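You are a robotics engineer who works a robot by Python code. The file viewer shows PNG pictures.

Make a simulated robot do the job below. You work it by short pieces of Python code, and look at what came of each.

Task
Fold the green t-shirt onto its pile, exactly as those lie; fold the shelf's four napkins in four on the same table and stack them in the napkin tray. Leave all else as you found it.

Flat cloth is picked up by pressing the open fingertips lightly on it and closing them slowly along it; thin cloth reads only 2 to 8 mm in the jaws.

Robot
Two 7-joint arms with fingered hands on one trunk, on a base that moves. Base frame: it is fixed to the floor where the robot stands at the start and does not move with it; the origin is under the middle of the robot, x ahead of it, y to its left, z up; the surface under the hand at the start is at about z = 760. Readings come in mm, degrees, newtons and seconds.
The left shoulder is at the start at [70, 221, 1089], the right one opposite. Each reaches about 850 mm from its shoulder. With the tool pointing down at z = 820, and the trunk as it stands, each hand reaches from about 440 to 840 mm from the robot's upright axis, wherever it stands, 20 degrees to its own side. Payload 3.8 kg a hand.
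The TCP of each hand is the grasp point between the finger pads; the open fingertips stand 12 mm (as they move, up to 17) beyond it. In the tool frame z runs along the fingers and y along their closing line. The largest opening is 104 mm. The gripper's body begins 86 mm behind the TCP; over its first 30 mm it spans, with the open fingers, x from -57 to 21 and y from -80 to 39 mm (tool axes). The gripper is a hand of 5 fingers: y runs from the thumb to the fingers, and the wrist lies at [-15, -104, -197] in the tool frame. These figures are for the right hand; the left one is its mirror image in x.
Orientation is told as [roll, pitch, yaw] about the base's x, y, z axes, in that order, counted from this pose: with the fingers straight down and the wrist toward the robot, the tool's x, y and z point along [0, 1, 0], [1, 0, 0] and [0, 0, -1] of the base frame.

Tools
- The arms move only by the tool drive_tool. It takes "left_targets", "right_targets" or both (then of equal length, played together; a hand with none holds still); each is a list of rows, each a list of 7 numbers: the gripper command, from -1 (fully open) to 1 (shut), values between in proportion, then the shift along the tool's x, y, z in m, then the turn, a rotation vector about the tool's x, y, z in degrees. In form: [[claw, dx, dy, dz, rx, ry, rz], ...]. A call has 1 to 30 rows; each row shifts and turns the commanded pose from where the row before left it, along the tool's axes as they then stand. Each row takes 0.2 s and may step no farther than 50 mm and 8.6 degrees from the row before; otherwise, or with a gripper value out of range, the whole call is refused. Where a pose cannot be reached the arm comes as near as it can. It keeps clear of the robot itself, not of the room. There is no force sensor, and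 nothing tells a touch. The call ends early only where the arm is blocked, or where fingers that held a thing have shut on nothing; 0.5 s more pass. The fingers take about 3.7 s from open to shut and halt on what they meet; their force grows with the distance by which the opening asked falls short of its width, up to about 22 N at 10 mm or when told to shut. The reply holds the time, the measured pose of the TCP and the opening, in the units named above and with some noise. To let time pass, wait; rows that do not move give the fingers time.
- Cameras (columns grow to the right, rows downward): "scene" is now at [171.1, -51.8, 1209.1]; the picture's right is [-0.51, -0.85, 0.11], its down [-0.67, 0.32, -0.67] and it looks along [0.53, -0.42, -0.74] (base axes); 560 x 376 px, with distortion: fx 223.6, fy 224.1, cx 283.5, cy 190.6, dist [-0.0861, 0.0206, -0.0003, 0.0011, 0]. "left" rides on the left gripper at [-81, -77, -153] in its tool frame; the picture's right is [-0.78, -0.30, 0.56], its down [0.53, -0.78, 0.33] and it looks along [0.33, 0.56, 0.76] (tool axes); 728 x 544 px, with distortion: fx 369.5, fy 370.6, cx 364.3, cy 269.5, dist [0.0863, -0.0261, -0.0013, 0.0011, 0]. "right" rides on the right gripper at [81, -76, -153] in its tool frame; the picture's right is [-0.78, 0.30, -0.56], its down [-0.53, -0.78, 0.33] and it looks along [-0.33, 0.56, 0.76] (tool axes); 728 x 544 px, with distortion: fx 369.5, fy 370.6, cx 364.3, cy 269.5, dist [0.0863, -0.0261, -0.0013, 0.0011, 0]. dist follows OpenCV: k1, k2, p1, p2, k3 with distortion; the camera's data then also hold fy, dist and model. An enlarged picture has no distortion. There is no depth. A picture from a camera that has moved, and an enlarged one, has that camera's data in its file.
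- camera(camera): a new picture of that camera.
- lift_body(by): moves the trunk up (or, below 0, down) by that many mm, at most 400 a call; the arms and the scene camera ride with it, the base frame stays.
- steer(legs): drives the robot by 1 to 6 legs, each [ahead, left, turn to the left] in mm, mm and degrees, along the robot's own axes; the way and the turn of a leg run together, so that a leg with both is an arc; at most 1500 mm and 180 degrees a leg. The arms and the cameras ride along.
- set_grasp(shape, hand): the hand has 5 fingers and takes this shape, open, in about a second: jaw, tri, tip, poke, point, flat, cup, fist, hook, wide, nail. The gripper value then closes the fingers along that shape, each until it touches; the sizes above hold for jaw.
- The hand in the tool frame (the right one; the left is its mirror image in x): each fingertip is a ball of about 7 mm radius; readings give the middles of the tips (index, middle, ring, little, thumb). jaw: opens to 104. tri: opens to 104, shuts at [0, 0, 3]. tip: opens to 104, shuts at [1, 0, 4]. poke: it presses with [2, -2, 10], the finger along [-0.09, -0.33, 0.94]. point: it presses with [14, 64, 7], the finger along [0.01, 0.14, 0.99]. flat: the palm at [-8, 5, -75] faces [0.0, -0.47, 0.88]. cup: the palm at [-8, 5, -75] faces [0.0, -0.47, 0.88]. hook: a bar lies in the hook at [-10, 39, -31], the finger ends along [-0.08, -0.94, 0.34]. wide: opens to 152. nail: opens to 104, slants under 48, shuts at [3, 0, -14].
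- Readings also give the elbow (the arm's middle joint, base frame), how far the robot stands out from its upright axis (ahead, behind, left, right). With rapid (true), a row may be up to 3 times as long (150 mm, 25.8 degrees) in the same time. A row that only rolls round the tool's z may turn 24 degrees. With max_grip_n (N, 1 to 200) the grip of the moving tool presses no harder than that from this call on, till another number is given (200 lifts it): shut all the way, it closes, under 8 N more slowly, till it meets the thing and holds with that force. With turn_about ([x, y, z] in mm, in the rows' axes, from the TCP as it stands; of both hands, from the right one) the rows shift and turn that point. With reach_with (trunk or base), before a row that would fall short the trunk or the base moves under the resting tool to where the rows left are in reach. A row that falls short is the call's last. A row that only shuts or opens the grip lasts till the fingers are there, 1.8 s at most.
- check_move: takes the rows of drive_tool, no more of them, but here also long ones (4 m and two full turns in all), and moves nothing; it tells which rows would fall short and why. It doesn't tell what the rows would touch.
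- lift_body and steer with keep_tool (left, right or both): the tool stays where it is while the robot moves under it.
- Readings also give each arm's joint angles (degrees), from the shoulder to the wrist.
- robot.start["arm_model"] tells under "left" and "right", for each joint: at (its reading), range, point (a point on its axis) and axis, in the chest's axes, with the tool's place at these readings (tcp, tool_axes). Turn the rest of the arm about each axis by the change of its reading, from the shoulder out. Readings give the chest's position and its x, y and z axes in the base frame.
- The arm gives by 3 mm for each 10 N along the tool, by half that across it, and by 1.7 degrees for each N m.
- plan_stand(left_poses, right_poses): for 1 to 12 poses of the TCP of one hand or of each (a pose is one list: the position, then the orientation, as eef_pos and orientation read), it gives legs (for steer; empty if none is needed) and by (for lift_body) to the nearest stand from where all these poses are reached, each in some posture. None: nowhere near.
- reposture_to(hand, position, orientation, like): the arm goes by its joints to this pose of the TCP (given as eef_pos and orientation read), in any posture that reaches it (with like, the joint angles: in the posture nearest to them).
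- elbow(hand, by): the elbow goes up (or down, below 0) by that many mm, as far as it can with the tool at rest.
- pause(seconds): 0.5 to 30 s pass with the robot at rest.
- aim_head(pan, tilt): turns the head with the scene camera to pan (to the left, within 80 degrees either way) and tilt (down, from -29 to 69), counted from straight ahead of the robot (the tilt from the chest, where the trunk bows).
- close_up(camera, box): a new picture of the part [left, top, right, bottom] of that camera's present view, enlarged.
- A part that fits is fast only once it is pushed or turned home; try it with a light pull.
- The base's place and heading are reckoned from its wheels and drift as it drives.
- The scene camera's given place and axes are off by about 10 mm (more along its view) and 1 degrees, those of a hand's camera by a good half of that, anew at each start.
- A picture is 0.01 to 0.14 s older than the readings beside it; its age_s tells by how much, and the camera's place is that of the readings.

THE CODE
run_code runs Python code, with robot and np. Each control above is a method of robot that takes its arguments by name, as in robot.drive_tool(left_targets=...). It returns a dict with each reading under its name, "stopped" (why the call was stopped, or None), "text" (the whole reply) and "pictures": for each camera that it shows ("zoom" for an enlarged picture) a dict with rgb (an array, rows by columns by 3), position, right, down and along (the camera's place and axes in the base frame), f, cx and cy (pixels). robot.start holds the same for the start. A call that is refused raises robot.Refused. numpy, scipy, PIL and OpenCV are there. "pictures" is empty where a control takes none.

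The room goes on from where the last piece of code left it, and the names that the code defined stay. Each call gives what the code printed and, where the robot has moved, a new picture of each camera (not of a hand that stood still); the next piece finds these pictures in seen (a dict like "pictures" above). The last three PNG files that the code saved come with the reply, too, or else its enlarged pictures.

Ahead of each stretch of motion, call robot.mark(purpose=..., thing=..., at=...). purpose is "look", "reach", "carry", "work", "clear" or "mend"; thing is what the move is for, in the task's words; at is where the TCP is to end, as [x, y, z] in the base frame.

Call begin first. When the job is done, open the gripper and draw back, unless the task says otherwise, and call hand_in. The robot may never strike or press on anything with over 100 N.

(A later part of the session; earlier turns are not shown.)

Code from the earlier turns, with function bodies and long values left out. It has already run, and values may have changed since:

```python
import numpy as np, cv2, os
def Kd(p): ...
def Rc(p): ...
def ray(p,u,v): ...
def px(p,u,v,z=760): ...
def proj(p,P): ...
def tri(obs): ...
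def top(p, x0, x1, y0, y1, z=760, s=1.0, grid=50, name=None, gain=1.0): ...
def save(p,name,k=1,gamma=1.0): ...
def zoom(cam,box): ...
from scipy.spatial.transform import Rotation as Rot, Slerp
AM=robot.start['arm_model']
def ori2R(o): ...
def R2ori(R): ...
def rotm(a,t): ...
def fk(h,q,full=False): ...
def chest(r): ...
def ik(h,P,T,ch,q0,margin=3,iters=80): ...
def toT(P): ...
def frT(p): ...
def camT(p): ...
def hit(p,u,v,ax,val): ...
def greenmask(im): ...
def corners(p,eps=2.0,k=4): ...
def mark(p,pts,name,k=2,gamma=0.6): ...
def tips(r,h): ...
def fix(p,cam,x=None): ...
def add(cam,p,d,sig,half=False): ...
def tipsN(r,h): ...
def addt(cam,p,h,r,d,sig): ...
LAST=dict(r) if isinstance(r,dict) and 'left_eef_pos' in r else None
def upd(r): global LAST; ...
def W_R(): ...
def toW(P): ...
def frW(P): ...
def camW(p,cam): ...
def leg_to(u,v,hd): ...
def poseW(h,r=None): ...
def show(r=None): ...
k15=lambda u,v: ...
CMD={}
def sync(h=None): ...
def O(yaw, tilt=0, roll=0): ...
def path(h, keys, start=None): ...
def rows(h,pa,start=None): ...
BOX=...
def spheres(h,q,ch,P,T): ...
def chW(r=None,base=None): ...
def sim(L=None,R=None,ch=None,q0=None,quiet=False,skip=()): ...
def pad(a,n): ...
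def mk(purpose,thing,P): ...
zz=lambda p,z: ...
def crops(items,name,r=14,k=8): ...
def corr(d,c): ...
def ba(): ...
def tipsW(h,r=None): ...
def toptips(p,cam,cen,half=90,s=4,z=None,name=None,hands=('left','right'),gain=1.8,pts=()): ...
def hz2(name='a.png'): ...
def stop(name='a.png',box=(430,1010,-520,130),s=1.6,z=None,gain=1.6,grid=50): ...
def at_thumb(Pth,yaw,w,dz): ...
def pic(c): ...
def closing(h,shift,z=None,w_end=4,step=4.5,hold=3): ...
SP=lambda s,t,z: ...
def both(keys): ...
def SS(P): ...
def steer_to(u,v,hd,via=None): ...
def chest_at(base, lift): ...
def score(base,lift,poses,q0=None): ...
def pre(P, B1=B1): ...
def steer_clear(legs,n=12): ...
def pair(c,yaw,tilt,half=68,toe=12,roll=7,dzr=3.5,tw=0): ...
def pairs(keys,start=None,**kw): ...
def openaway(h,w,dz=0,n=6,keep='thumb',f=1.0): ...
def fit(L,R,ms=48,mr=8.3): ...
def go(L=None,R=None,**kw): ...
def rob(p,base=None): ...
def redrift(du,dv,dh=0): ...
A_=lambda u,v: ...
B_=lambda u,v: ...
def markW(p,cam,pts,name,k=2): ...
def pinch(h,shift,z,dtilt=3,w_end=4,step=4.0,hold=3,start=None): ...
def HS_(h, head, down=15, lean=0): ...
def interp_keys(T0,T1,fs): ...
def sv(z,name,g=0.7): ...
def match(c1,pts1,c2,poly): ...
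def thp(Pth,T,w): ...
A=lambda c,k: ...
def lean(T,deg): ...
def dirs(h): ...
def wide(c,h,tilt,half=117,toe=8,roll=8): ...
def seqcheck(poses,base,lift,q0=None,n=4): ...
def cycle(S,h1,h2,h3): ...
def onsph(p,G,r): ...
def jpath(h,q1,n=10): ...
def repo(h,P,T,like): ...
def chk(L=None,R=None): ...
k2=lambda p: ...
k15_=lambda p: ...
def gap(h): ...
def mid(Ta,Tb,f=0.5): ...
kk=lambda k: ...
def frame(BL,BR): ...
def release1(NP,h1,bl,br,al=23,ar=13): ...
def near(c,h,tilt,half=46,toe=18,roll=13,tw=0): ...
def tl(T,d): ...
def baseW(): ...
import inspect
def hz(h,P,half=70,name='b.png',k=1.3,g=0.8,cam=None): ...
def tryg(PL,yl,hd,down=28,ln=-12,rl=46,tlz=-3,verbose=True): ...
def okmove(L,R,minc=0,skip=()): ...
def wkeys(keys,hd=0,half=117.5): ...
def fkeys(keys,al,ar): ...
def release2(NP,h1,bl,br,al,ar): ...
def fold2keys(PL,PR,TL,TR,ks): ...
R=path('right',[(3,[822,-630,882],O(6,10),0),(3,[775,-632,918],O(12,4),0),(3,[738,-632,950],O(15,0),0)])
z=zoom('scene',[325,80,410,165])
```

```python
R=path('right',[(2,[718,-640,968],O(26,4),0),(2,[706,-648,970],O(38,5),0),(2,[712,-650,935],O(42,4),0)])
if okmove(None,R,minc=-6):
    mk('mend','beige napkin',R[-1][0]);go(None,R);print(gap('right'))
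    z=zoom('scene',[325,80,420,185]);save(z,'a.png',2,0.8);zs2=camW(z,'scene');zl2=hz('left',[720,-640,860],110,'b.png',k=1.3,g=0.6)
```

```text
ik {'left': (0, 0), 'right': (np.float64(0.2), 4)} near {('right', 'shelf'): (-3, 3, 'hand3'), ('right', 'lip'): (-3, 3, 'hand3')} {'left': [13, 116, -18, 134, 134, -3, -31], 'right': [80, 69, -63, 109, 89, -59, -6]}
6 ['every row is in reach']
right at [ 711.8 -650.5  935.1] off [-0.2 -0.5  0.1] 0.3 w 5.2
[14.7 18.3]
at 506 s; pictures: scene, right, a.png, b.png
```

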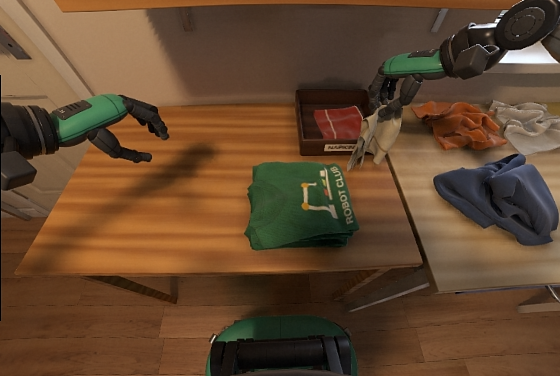

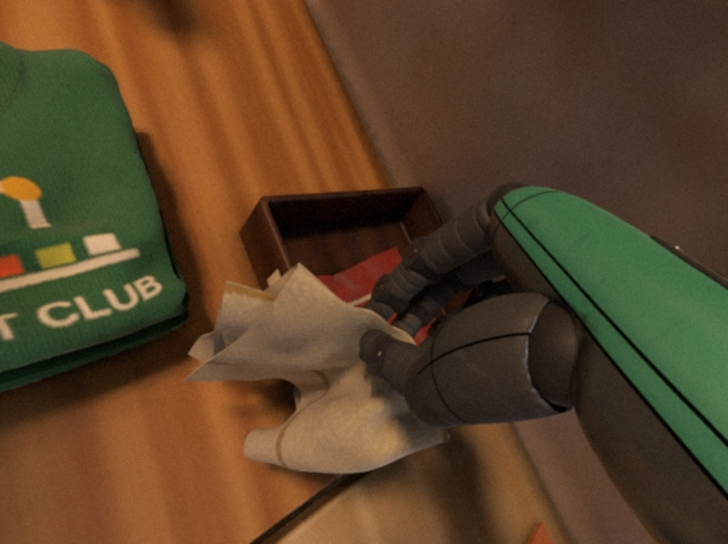

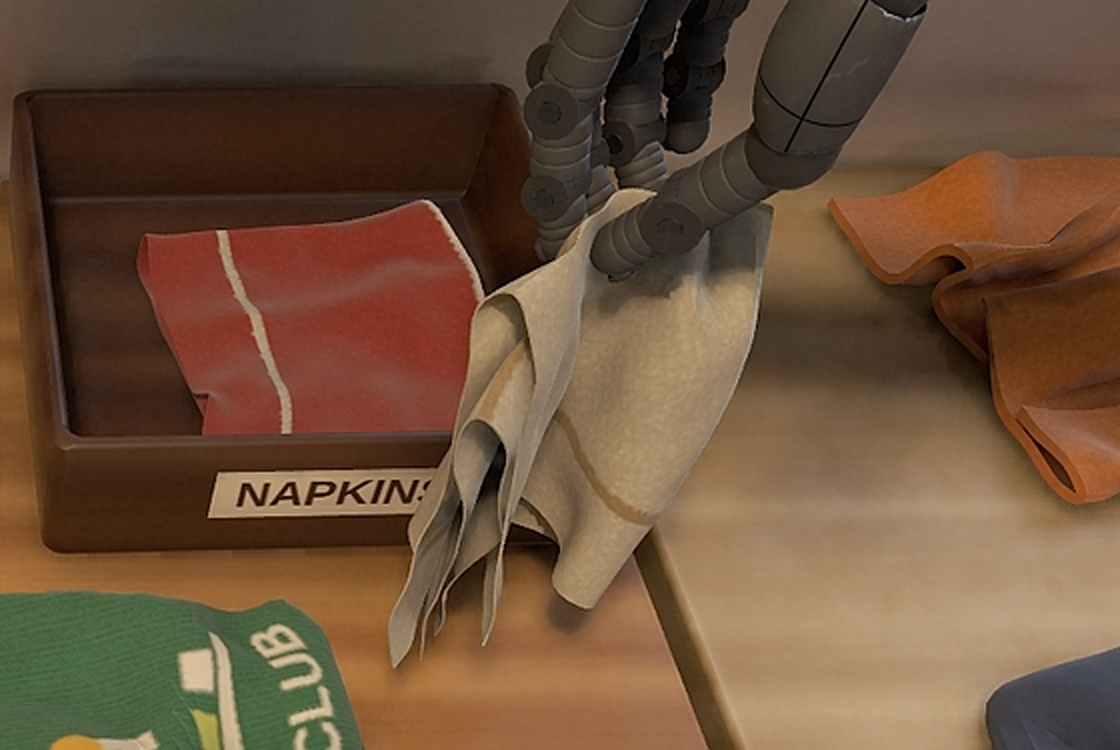

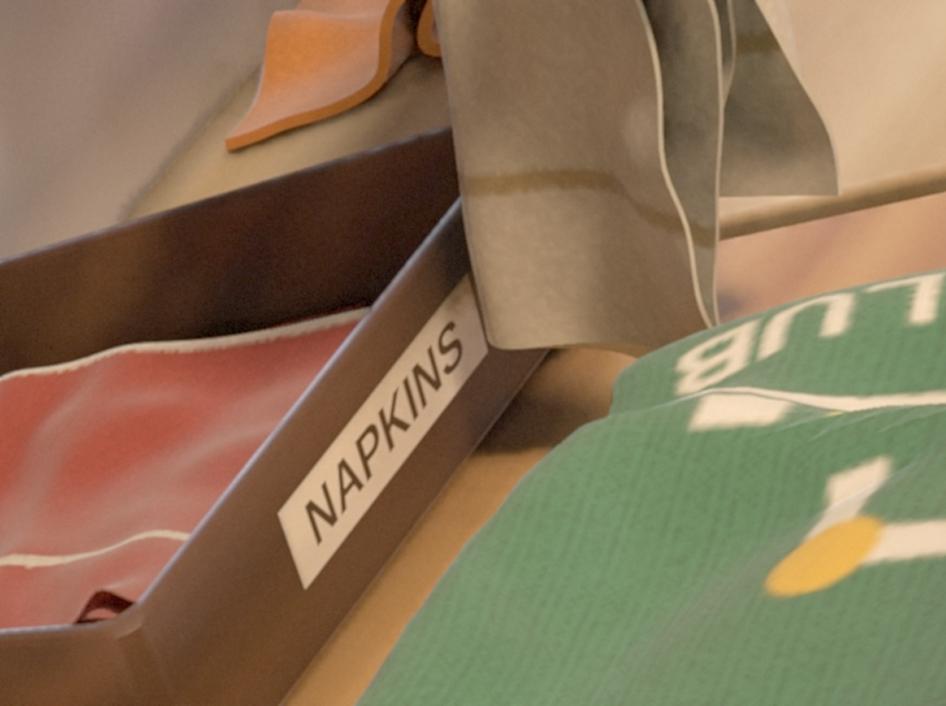

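```python
R=path('right',[(2,[730,-645,902],O(30,1),0),(3,[772,-640,872],O(25,0),0),(3,[818,-633,850],O(19,3),0),(3,[852,-629,836],O(13,8),0)])
if okmove(None,R,minc=-3):
    mk('carry','beige napkin',[912,-627,792]);go(None,R);print(gap('right'))
    zs2=hz('scene',[820,-627,810],60,'a.png',k=2,g=0.6);zl2=hz('left',[810,-620,820],100,'b.png',k=1.3,g=0.6)
```

```text
ik {'left': (0, 0), 'right': (np.float64(0.0), 10)} near {('right', 'shelf'): (5, 6, 'wrist'), ('right', 'lip'): (4, 6, 'wrist')} {'left': [12, 116, -17, 134, 134, -3, -31], 'right': [77, 46, -71, 84, 53, -49, 30]}
11 ['every row is in reach']
right at [ 852.  -629.1  836.1] off [-0.  -0.1  0.1] 0.4 w 5.2
[14.7 17.5]
at 509 s; pictures: scene, right, a.png, b.png
```

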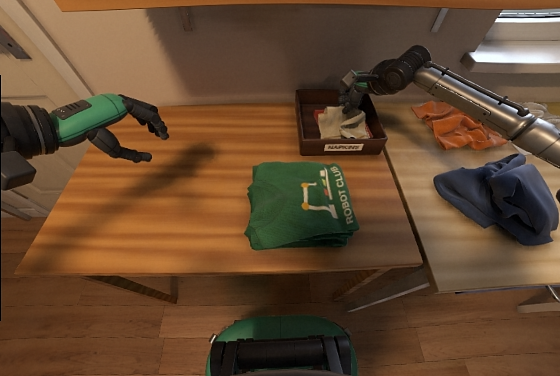

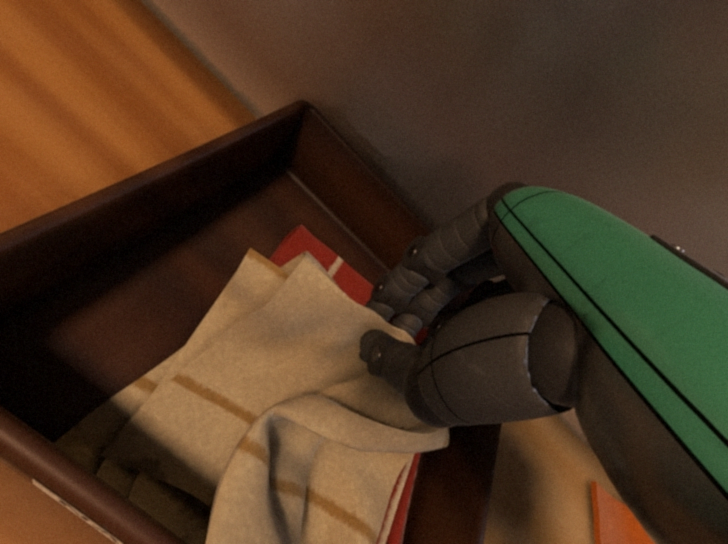

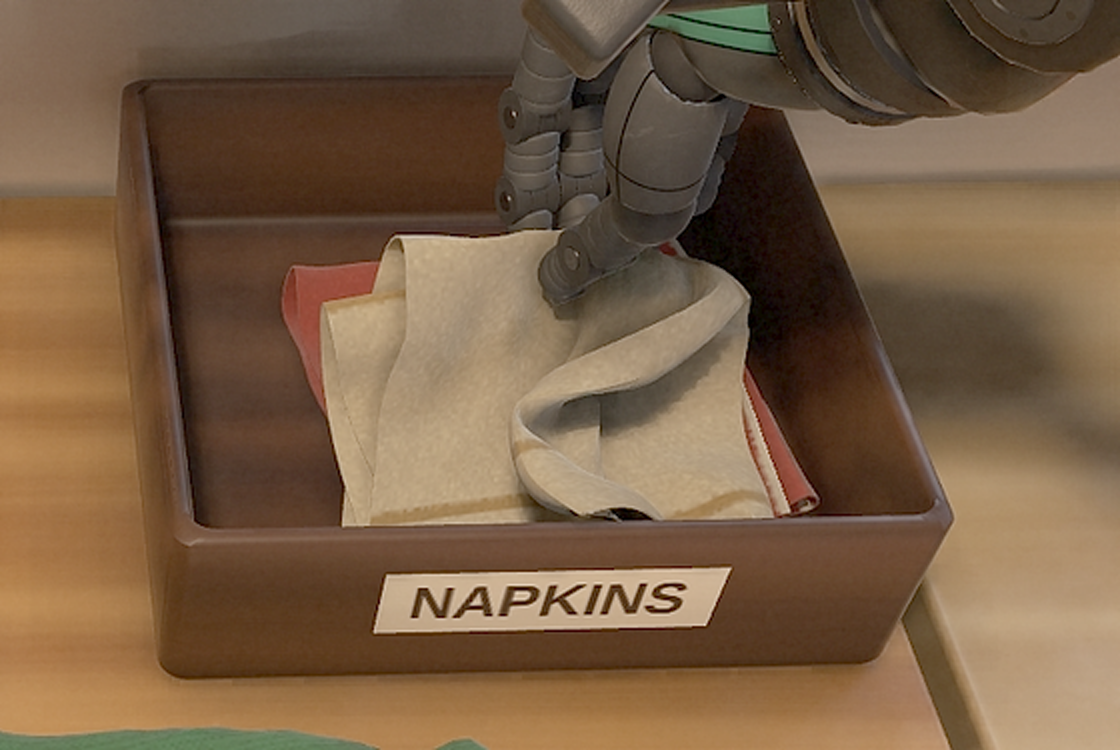

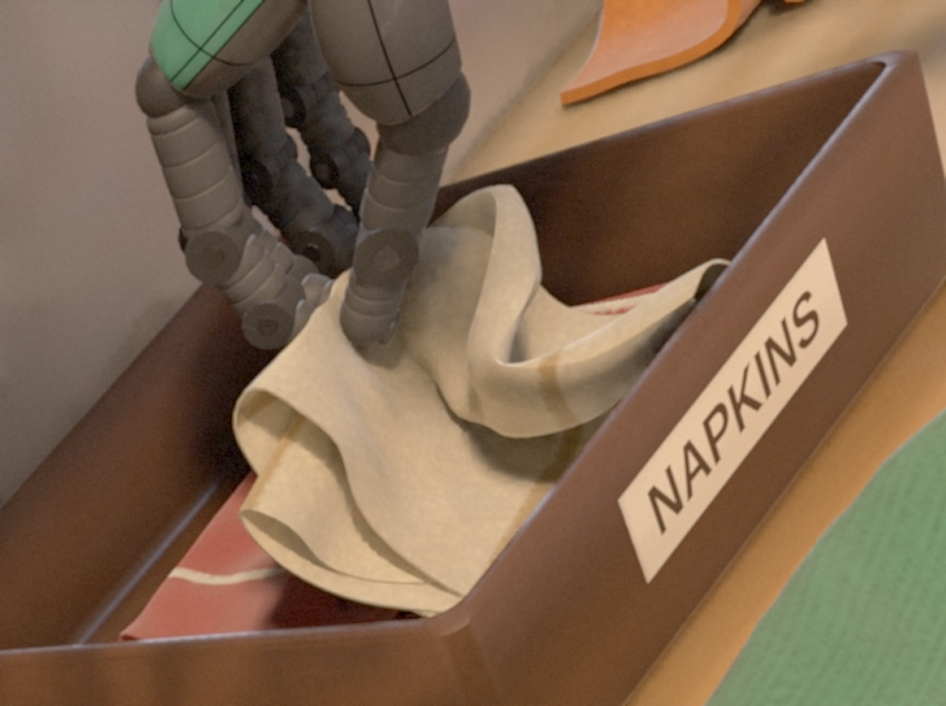

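```python
R=path('right',[(3,[888,-628,820],O(14,10),0),(3,[914,-628,797],O(12,12),0)])
if okmove(None,R,minc=-3,skip=('table',)):
    go(None,R);print(gap('right'))
    zs2=hz('scene',[850,-627,800],55,'a.png',k=2,g=0.6);zl2=hz('left',[850,-620,800],90,'b.png',k=1.3,g=0.6)
```

```text
ik {'left': (0, 0), 'right': (np.float64(0.0), 5)} near {('right', 'shelf'): (32, 0, 'wrist'), ('right', 'wall'): (24, 5, 'hand1'), ('right', 'trayB'): (33, 5, 'hand1'), ('right', 'lip'): (32, 0, 'wrist')} {'left': [12, 116, -17, 134, 134, -3, -31], 'right': [76, 34, -71, 63, 53, -38, 23]}
6 ['every row is in reach']
right at [ 913.2 -628.1  797. ] off [-0.8 -0.1  0. ] 0.2 w 5.2
[14.7 17.5]
at 511 s; pictures: scene, right, a.png, b.png
```

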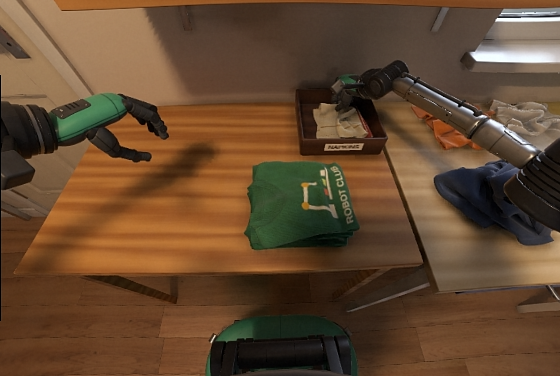

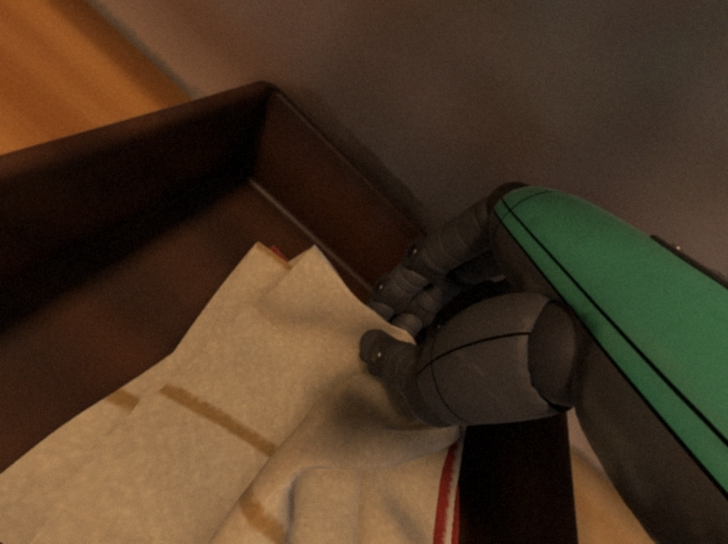

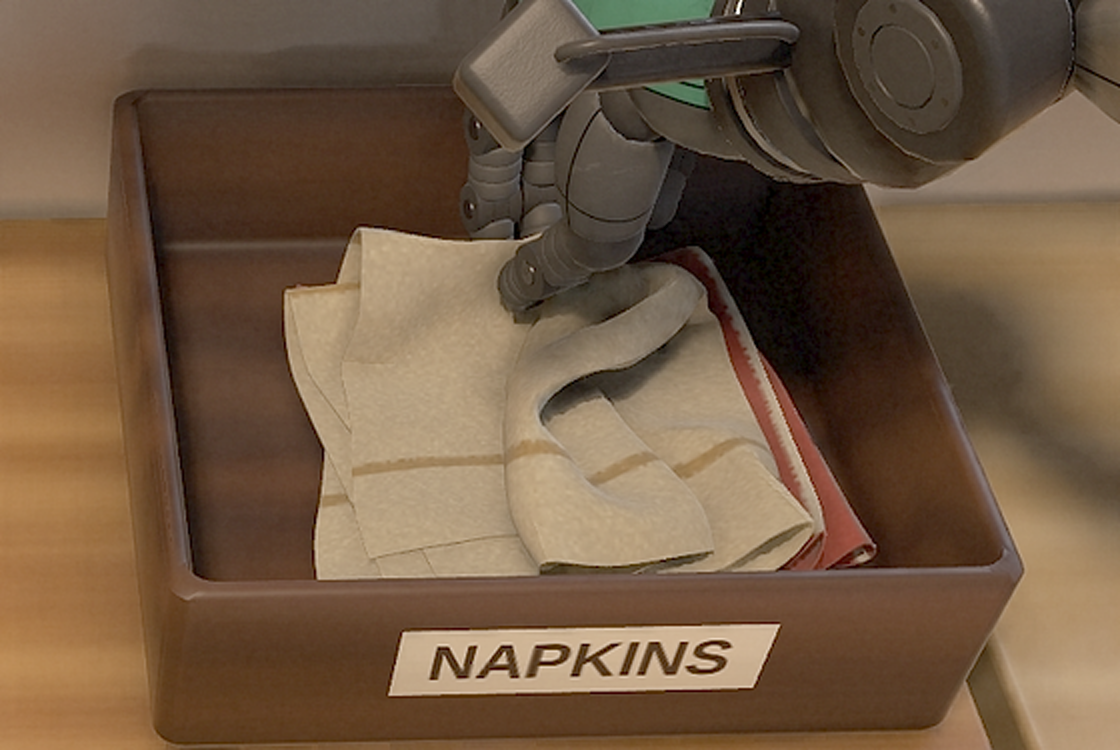

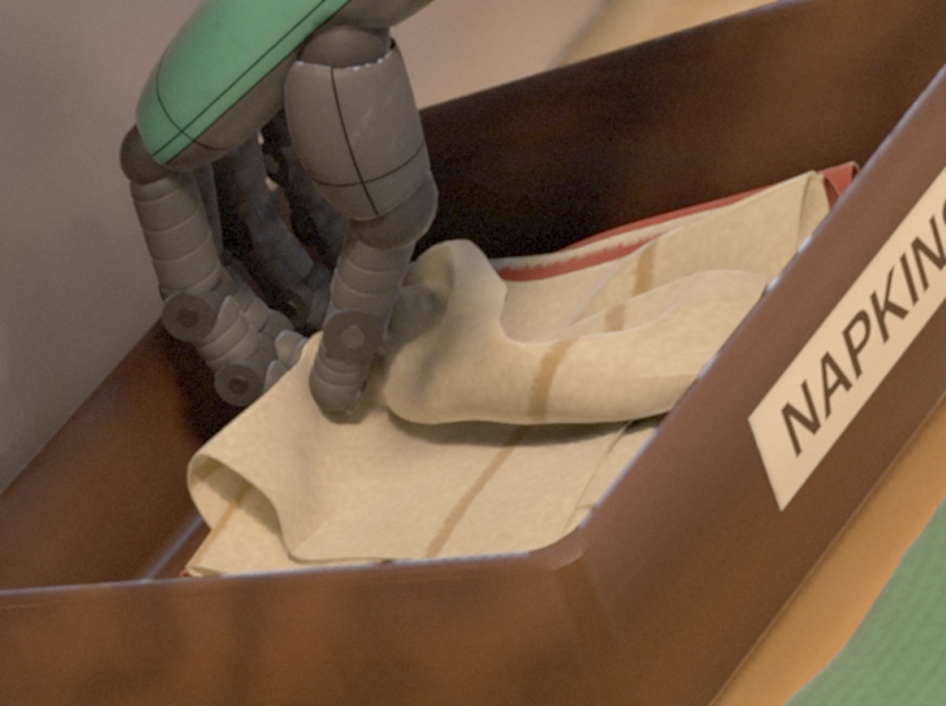

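```python
R=path('right',[(3,[872,-628,838],O(10,8),0),(3,[815,-628,880],O(8,8),0),(3,[762,-626,925],O(5,7),0),(3,[695,-615,975],O(0,6),0)])
if okmove(None,R,minc=-3,skip=('table',)):
    mk('mend','beige napkin',R[-1][0]);go(None,R);print(gap('right'))
    cs=stop('a.png',box=(700,1010,-780,-460),s=3,z=772,gain=1.8);zs2=hz('scene',[700,-610,900],60,'b.png',k=2,g=0.7)
```

```text
ik {'left': (0, 0), 'right': (np.float64(0.0), 11)} near {('right', 'shelf'): (2, 4, 'wrist'), ('right', 'lip'): (1, 4, 'wrist')} {'left': [13, 116, -18, 134, 134, -3, -31], 'right': [85, 62, -64, 125, 54, -82, 59]}
12 ['every row is in reach']
right at [ 694.5 -615.6  975.4] off [-0.5 -0.6  0.4] 0.3 w 5.2
[14.7 17.5]
at 515 s; pictures: scene, right, a.png, b.png
```

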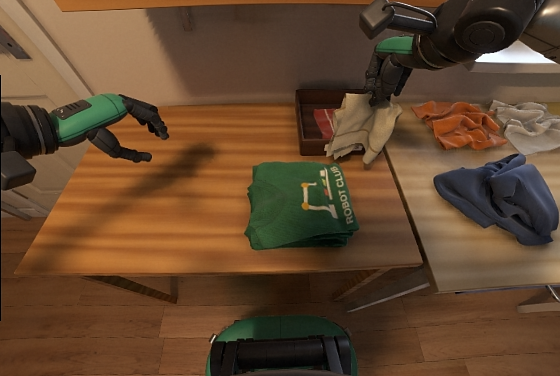

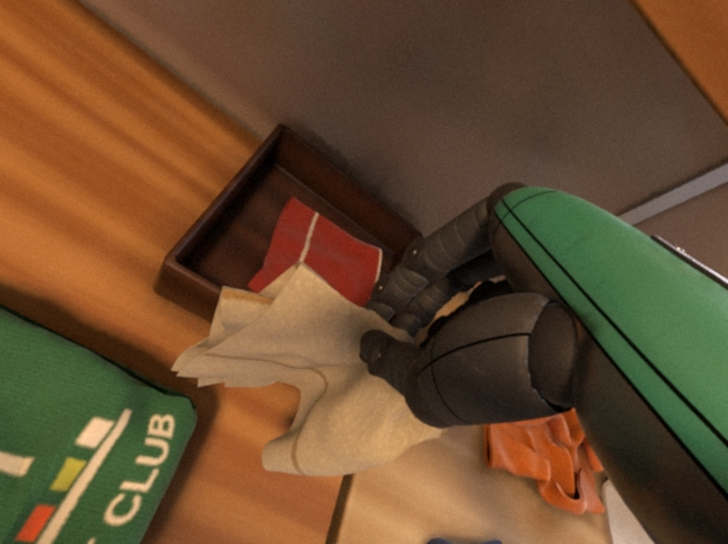

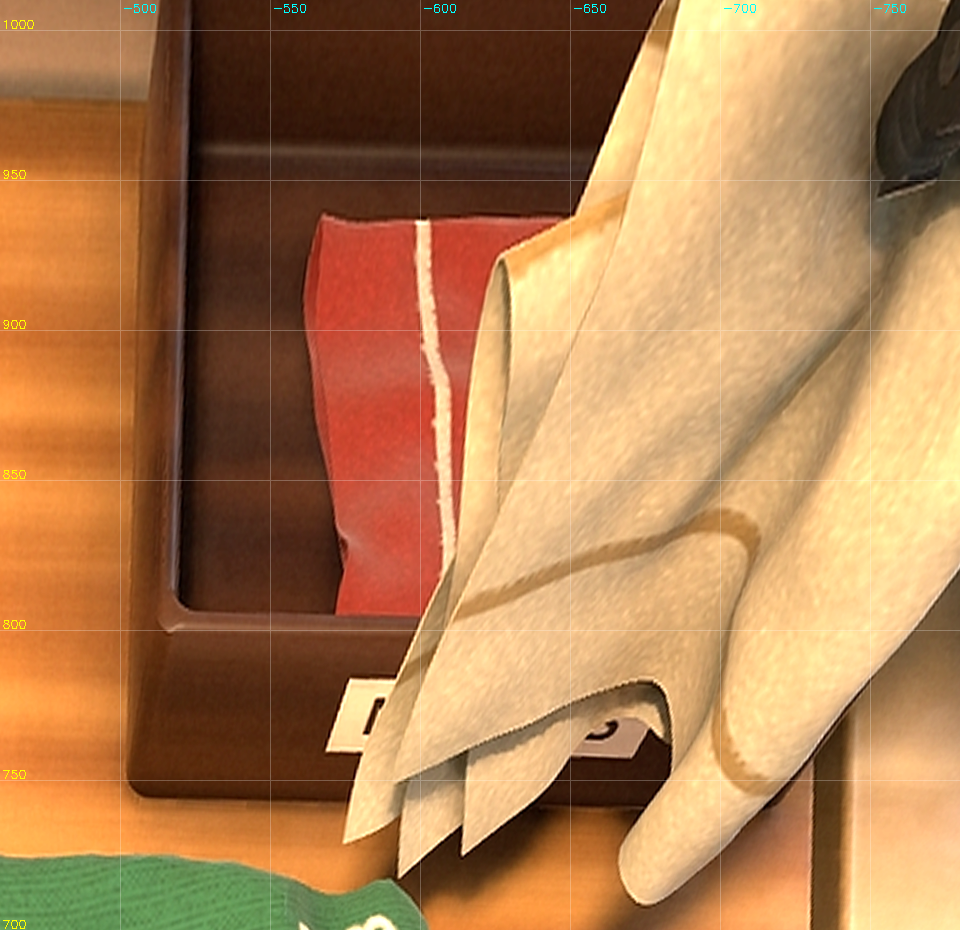

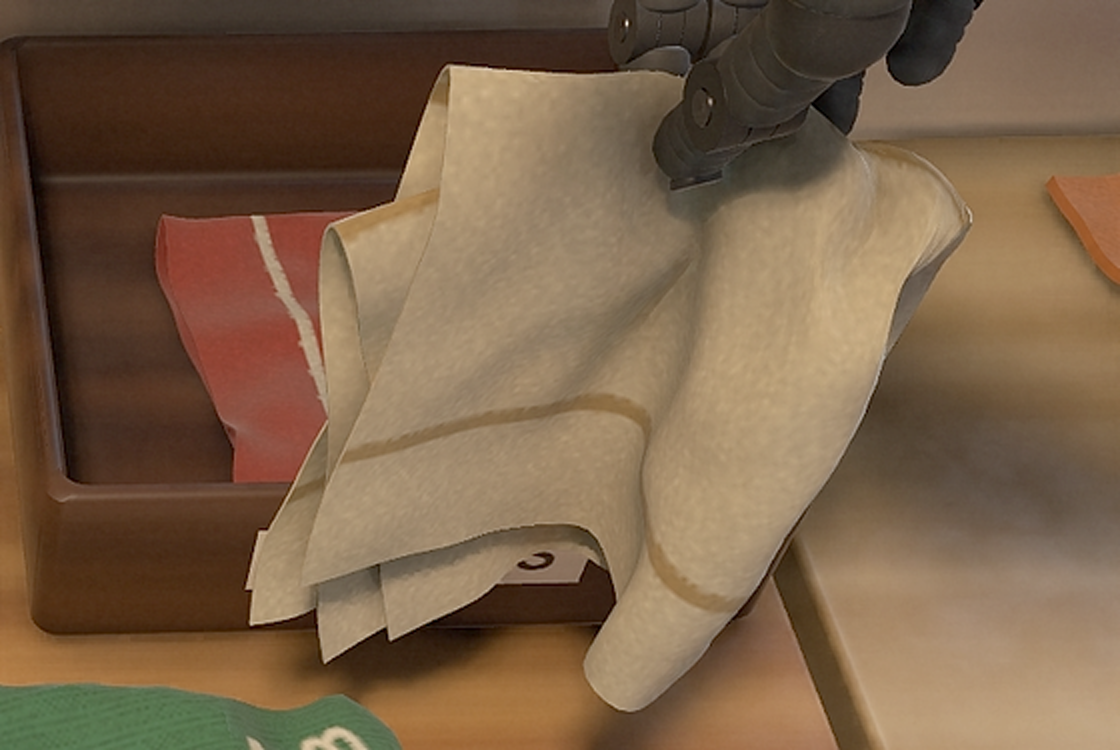

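```python
R=path('right',[(3,[675,-540,1030],O(0,6),0)])
if okmove(None,R,minc=-3):
    mk('mend','beige napkin',[507,-245,1030]);go(None,R);steer_clear([(0,-140,0)])
    steer_to(0,-140,0);sync();CMD['right'][2]=0.
    print(baseW(),poseW('left')[0].round(1),poseW('right')[0].round(1),gap('right'))
    cs=camW(pic('scene'),'scene');save(pic('scene'),'a.png',2,0.8)
```

```text
ik {'left': (0, 0), 'right': (np.float64(0.0), 2)} near {('right', 'shelf'): (12, 0, 'hand2'), ('right', 'lip'): (10, 0, 'hand2')} {'left': [12, 116, -17, 134, 134, -3, -31], 'right': [94, 47, -63, 124, 57, -96, 66]}
3 ['every row is in reach']
right at [ 674.3 -540.8 1030.5] off [-0.7 -0.8  0.5] 0.3 w 5.2
{'shelf': (13, 'hand0', np.float64(0.0)), 'lip': (11, 'hand0', np.float64(0.0))}
base [   7.6 -137.5   -1.1] {'left': [-3.2, -2.2, -0.3], 'right': [-2.4, -2.5, -0.5]}
[   7.59836207 -137.46114587   -1.1       ] [470.8  65.5 934.9] [ 505.9 -257.2 1029.5] [14.7 17.5]
at 521 s; pictures: scene, right, left, a.png
```

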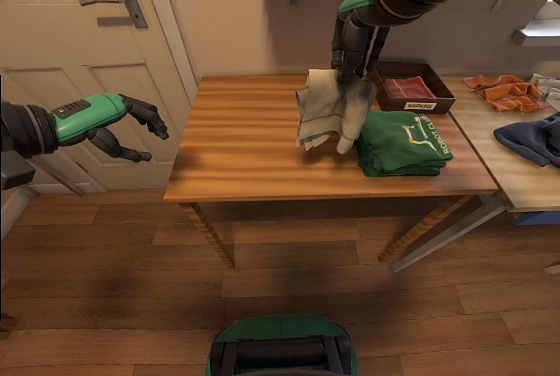

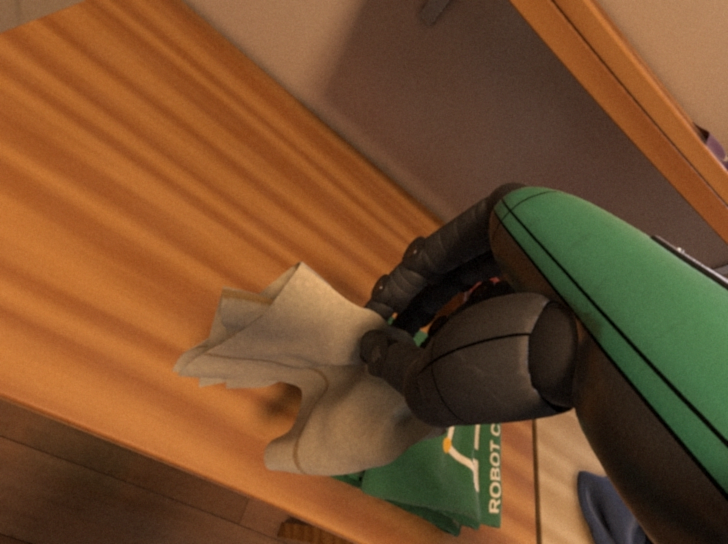

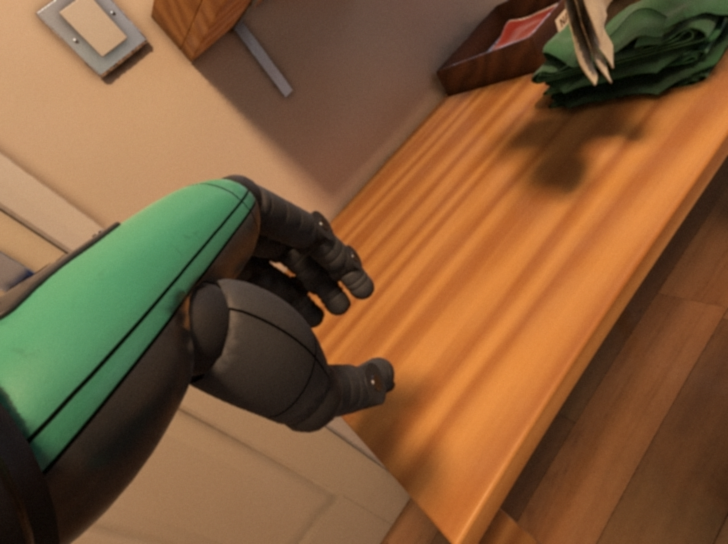

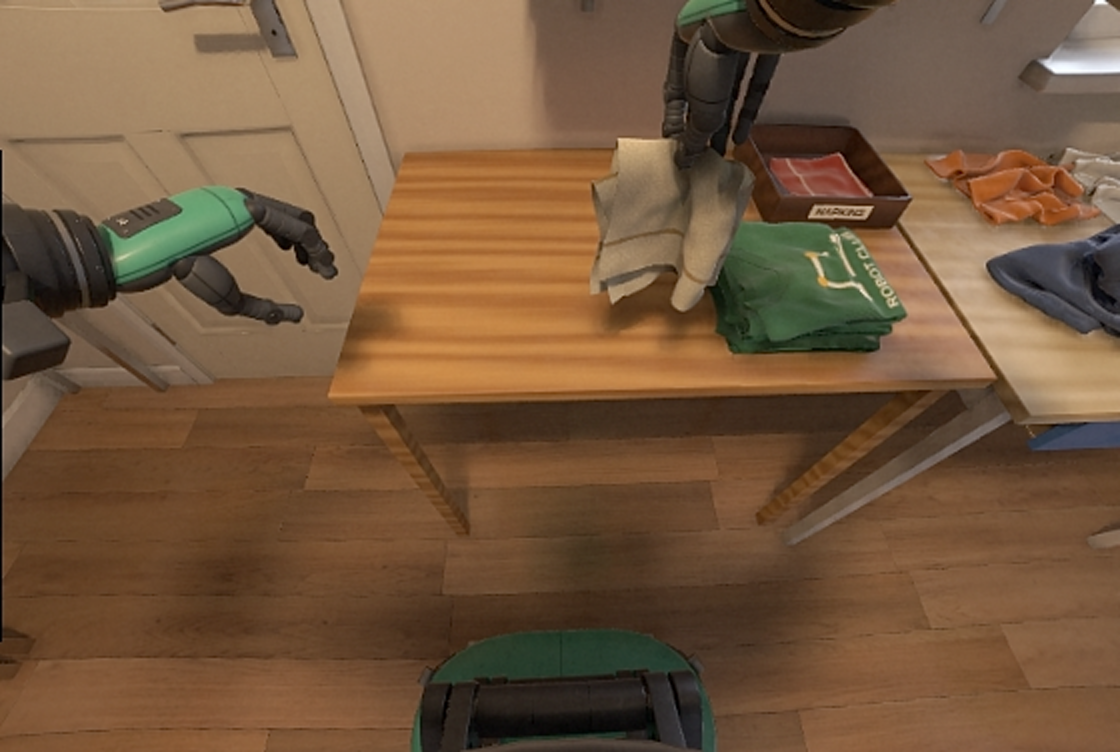

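```python
z=zoom('scene',[280,105,350,160]);save(z,'a.png',2,0.8);zs2=camW(z,'scene')
z=zoom('left',[535,0,665,100]);save(z,'b.png',1.3,0.8);zl2=camW(z,'left')
z=zoom('right',[150,280,310,400]);save(z,'c.png',1.3,0.8);zr2=camW(z,'right')
print('table',px(cs,164.5,197,759.5).round(),px(cs,496,188,759.5).round())
```

```text
table [475. 121. 760.] [ 452. -728.  760.]
at 523 s; pictures: a.png, b.png, c.png
```

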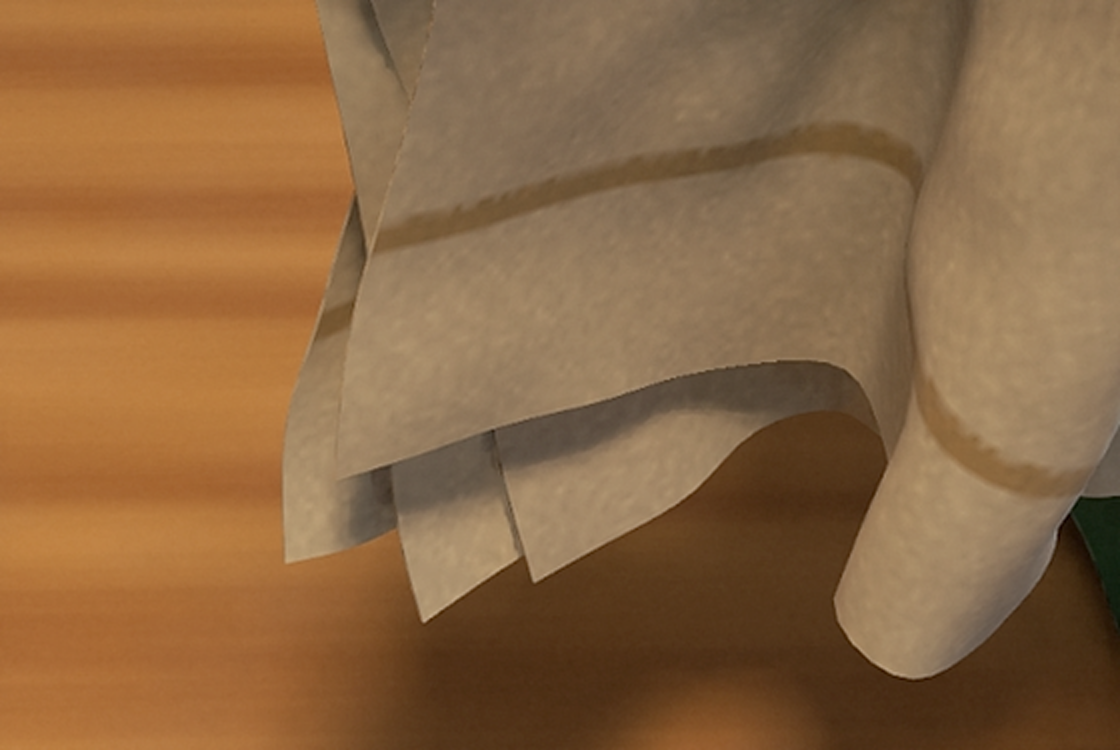

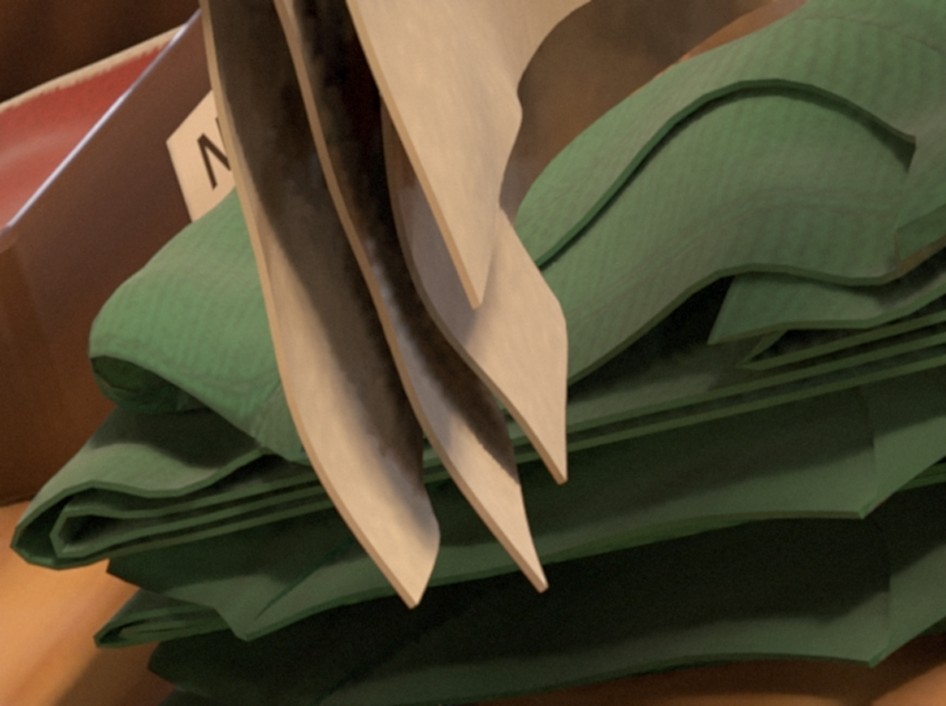

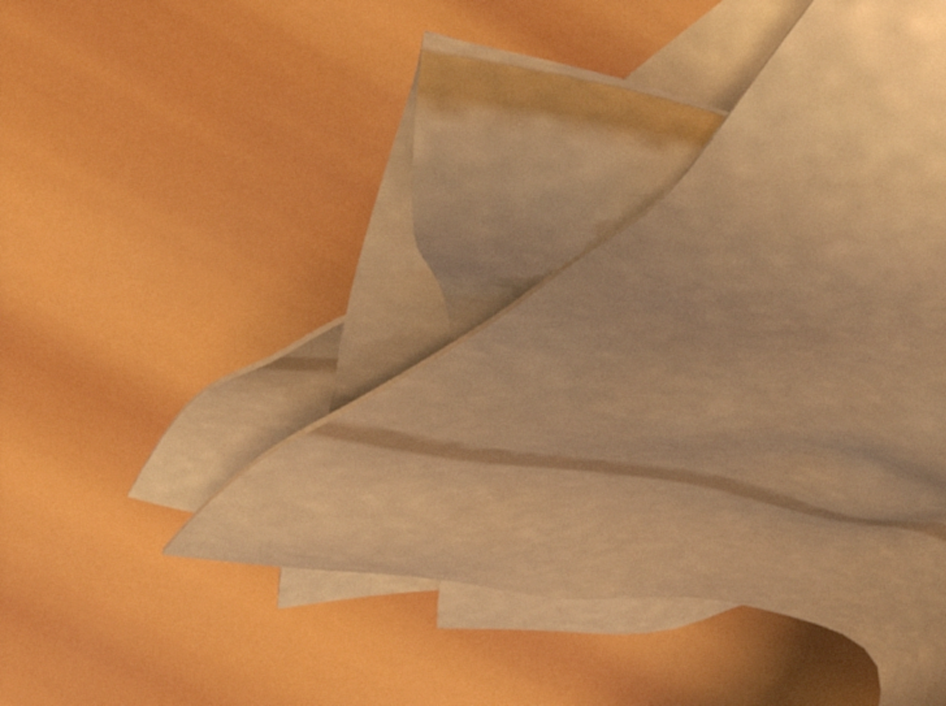

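```python
S=A(zs2,2);Lc=A(zl2,1.3);Rr=A(zr2,1.3)
F={'ply1':[S(338,480),Lc(476,307),Rr(163,553)],'ply2':[S(534,582),Lc(563,483),Rr(438,628)],'ply3':[S(424,623),Lc(543,591),Rr(278,607)],'ply4':[S(286,564),Lc(413,607),Rr(128,497)],
'ply4 stripe':[S(318,335),Rr(272,366)],'ply1 stripe':[S(374,245),Rr(312,430)]}
for k,o in F.items(): print(k,tri(o))
match(zs2,[kk(2)(p) for p in [(340,552),(395,530)]],zl2,[kk(1.3)(p) for p in [(413,607),(430,570),(440,535),(425,490),(422,430)]])
match(zs2,[kk(2)(p) for p in [(283,480),(290,410),(318,335)]],zl2,[kk(1.3)(p) for p in [(413,607),(360,545),(310,460),(280,380),(255,260),(230,150)]])
match(zs2,[kk(2)(p) for p in [(392,466),(495,430)]],zr2,[kk(1.3)(p) for p in [(163,553),(280,568),(440,580),(600,598)]])
```

```text
ply1 (array([ 486.1, -195.3,  917.2]), [0.4, 0.7, 1.0])
ply2 (array([ 501.6, -230.3,  878.9]), [0.6, 1.2, 1.3])
ply3 (array([ 496.7, -212.8,  876. ]), [0.4, 1.2, 1.3])
ply4 (array([ 497.3, -190.8,  889.4]), [0.4, 0.9, 1.1])
ply4 stripe (array([ 505.9, -194. ,  925.2]), [0.0, 0.0])
ply1 stripe (array([ 492.7, -198.3,  951.8]), [0.1, 0.1])
(169.75, 275.75) -> [334. 425.] (array([ 497.2, -198.6,  891.1]), [0.0, 0.0])
(197.25, 264.75) -> [333. 395.] (array([ 501.4, -207.3,  891. ]), [0.0, 0.0])
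(141.25, 239.75) -> [260. 390.] (array([ 500.2, -189.7,  903.2]), [0.0, 0.0])
(144.75, 204.75) -> [223. 313.] (array([ 502.3, -190.3,  914.7]), [0.0, 0.0])
(158.75, 167.25) -> [199. 216.] (array([ 503.8, -193.7,  927. ]), [0.0, 0.0])
(195.75, 232.75) -> [194. 434.] (array([ 490.3, -203.5,  914.8]), [0.1, 0.1])
(247.25, 214.75) -> [317. 444.] (array([ 495.7, -218.7,  915.7]), [0.1, 0.1])
at 523 s; pictures: none, as the robot has not moved
```

```python
tgt=np.array([501,-201,900.5])
for hd,dn,ln in ((-70,5,0),(-70,10,10),(-60,5,10),(-60,15,10)):
    T=HS_('left',hd,dn,ln);Ps=tgt-T[:,2]*55
    L=path('left',[(6,[478,-50,918],mid(CMD['left'][1],T,0.6),30),(5,Ps,T,28),(3,tgt-T[:,2]*3,T,28)])
    print(hd,dn,ln);okmove(L,None)
```

```text
-70 5 0
ik {'left': (np.float64(36.6), 19), 'right': (0, 0)} near {} {'left': [-63, 144, 40, 127, 149, 57, 38], 'right': [94, 48, -63, 124, 57, -96, 66]}
20 ['left hand would fall short: row 18, 19, 20 (row 18: joint 1, 2 at its end (1 is at the shoulder); short by 7.0 mm and 0.0 degrees; another posture of the arm reaches the last pose; with reach_with the robot looks for a place from which the rows are in reach)']
NOT RUN
-70 10 10
ik {'left': (np.float64(35.0), 13), 'right': (0, 0)} near {} {'left': [-63, 144, 40, 127, 146, 58, 28], 'right': [94, 48, -63, 124, 57, -96, 66]}
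14 ['left hand would fall short: row 13, 14 (row 13: joint 1, 2 at its end (1 is at the shoulder); short by 18.0 mm and 0.0 degrees; another posture of the arm reaches the last pose; with reach_with the robot looks for a place from which the rows are in reach)']
NOT RUN
-60 5 10
ik {'left': (np.float64(58.1), 19), 'right': (0, 0)} near {} {'left': [-63, 144, 41, 130, 151, 65, 27], 'right': [94, 48, -63, 124, 57, -96, 66]}
20 ['left hand would fall short: row 17, 18, 19, 20 (row 17: joint 1, 2 at its end (1 is at the shoulder); short by 19.0 mm and 7.0 degrees; another posture of the arm reaches the last pose; with reach_with the robot looks for a place from which the rows are in reach)']
NOT RUN
-60 15 10
ik {'left': (np.float64(43.6), 13), 'right': (0, 0)} near {} {'left': [-63, 144, 44, 131, 161, 63, 17], 'right': [94, 48, -63, 124, 57, -96, 66]}
14 ['left hand would fall short: row 12, 13, 14 (row 12: joint 1, 2 at its end (1 is at the shoulder); short by 18.0 mm and 0.0 degrees; another posture of the arm reaches the last pose; with reach_with the robot looks for a place from which the rows are in reach)']
NOT RUN
at 523 s; pictures: scene
```

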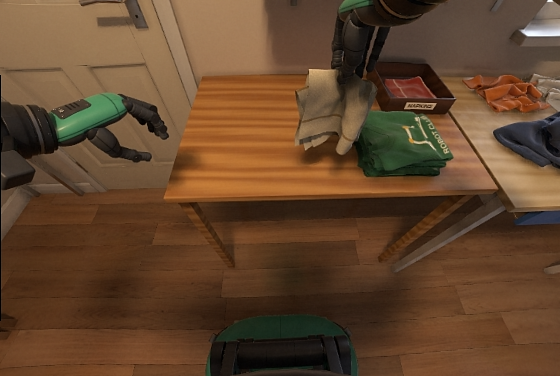

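```python
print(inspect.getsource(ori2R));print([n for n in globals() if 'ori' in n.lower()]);print(AM['left']['range'])
T=HS_('left',-68,10,10);Ps=tgt-T[:,2]*60
for seed in ([20,45,-50,110,-20,-40,120],[0,60,-30,110,0,-20,130],[-10,30,-20,110,-40,-20,150],[40,70,-60,110,40,-20,80]):
    q,e=ik('left',Ps,T,chW(),np.array(seed,float),iters=200);_,_,pts,_=fk('left',q,True);c,C=chW();print(q.round(),round(e,1),'elbow',(pts[3]@C.T+c).round())
print(toW(LAST['left_elbow']),LAST['left_joint angles'])
```

```text
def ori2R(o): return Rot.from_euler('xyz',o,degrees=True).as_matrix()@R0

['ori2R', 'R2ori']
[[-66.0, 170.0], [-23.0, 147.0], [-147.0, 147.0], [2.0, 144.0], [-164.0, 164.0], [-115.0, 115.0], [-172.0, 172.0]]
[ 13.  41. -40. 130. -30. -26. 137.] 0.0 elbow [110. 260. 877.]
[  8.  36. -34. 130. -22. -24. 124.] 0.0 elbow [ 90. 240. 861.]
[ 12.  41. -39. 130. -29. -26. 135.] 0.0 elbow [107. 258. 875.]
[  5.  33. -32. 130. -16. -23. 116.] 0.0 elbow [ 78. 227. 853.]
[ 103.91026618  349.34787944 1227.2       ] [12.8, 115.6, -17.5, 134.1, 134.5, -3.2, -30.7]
at 523 s; pictures: none, as the robot has not moved
```

```python
def jpath(h,q1,n=9):
    q0=np.array(LAST[h+'_joint angles'],float);c,C=chW();out=[]
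    for f in np.linspace(0,1,n):
        q=q0+(np.array(q1)-q0)*f;p,t=fk(h,q);P,Tt=C@p+c,C@t;S_=spheres(h,q,(c,C),P,Tt)
        d=min((np.linalg.norm(p_-np.clip(p_,lo,hi))-r_,b) for p_,r_,nm in S_ for b,(lo,hi) in BOX.items());out.append((P.round().tolist(),round(d[0]),d[1]))
    print(out)
def repost(h,P,T,like):
    r=upd(robot.reposture_to(hand=h,position=frW(P).round(1).tolist(),orientation=[float(x) for x in R2ori(W_R().T@T)],like=[float(x) for x in like]))
    w=CMD[h][2];CMD[h]=[np.array(P,float),T,w];Pm,Tm=poseW(h);print(h,Pm.round(1),(Pm-P).round(1),round(Rot.from_matrix(Tm@T.T).magnitude()*57.3,1),LAST[h+'_joint angles'])
    return r
Ps=tgt-T[:,2]*70
q,e=ik('left',Ps,T,chW(),np.array([12,41,-39,130,-29,-26,135.]),iters=200);print(Ps,q.round(),e);jpath('left',q)
```

```text
[ 475.17591657 -137.08315061  912.65537244] [ 10.  42. -37. 131. -29. -25. 136.] 0.005481690179039168
[([470.0, 65.0, 936.0], 191, 'table'), ([458.0, 47.0, 912.0], 167, 'table'), ([449.0, 27.0, 889.0], 146, 'table'), ([444.0, 4.0, 869.0], 128, 'table'), ([444.0, -22.0, 855.0], 111, 'table'), ([450.0, -51.0, 850.0], 96, 'table'), ([458.0, -82.0, 857.0], 91, 'table'), ([468.0, -111.0, 877.0], 97, 'table'), ([475.0, -137.0, 913.0], 114, 'table')]
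at 523 s; pictures: none, as the robot has not moved
```

```python
mk('mend','beige napkin',tgt)
repost('left',Ps,T,q)
zs2=hz('scene',[495,-180,905],40,'a.png',k=2,g=0.8);zl2=hz('left',[495,-180,905],130,'b.png',k=1.3,g=0.8);zr2=hz('right',[495,-180,905],90,'c.png',k=1.3,g=0.8)
tp=tipsW('left')
for c,k in ((zs2,2),(zl2,1.3),(zr2,1.3)): print((proj(c,[tp[0],tp[4],[497.3,-190.8,889.4],[486.1,-195.3,917.2]])*k).round().tolist())
```

```text
left [ 474.8 -137.7  912.9] [-0.3 -0.6  0.2] 0.1 [15.0, 45.9, -42.1, 131.6, -33.7, -27.8, 144.1]
[[237.0, 301.0], [357.0, 604.0], [642.0, 451.0], [695.0, 363.0]]
[[324.0, 157.0], [387.0, 476.0], [464.0, 430.0], [616.0, 385.0]]
[[83.0, 106.0], [-79.0, 567.0], [539.0, 407.0], [571.0, 457.0]]
at 527 s; pictures: scene, left, a.png, b.png, c.png
```

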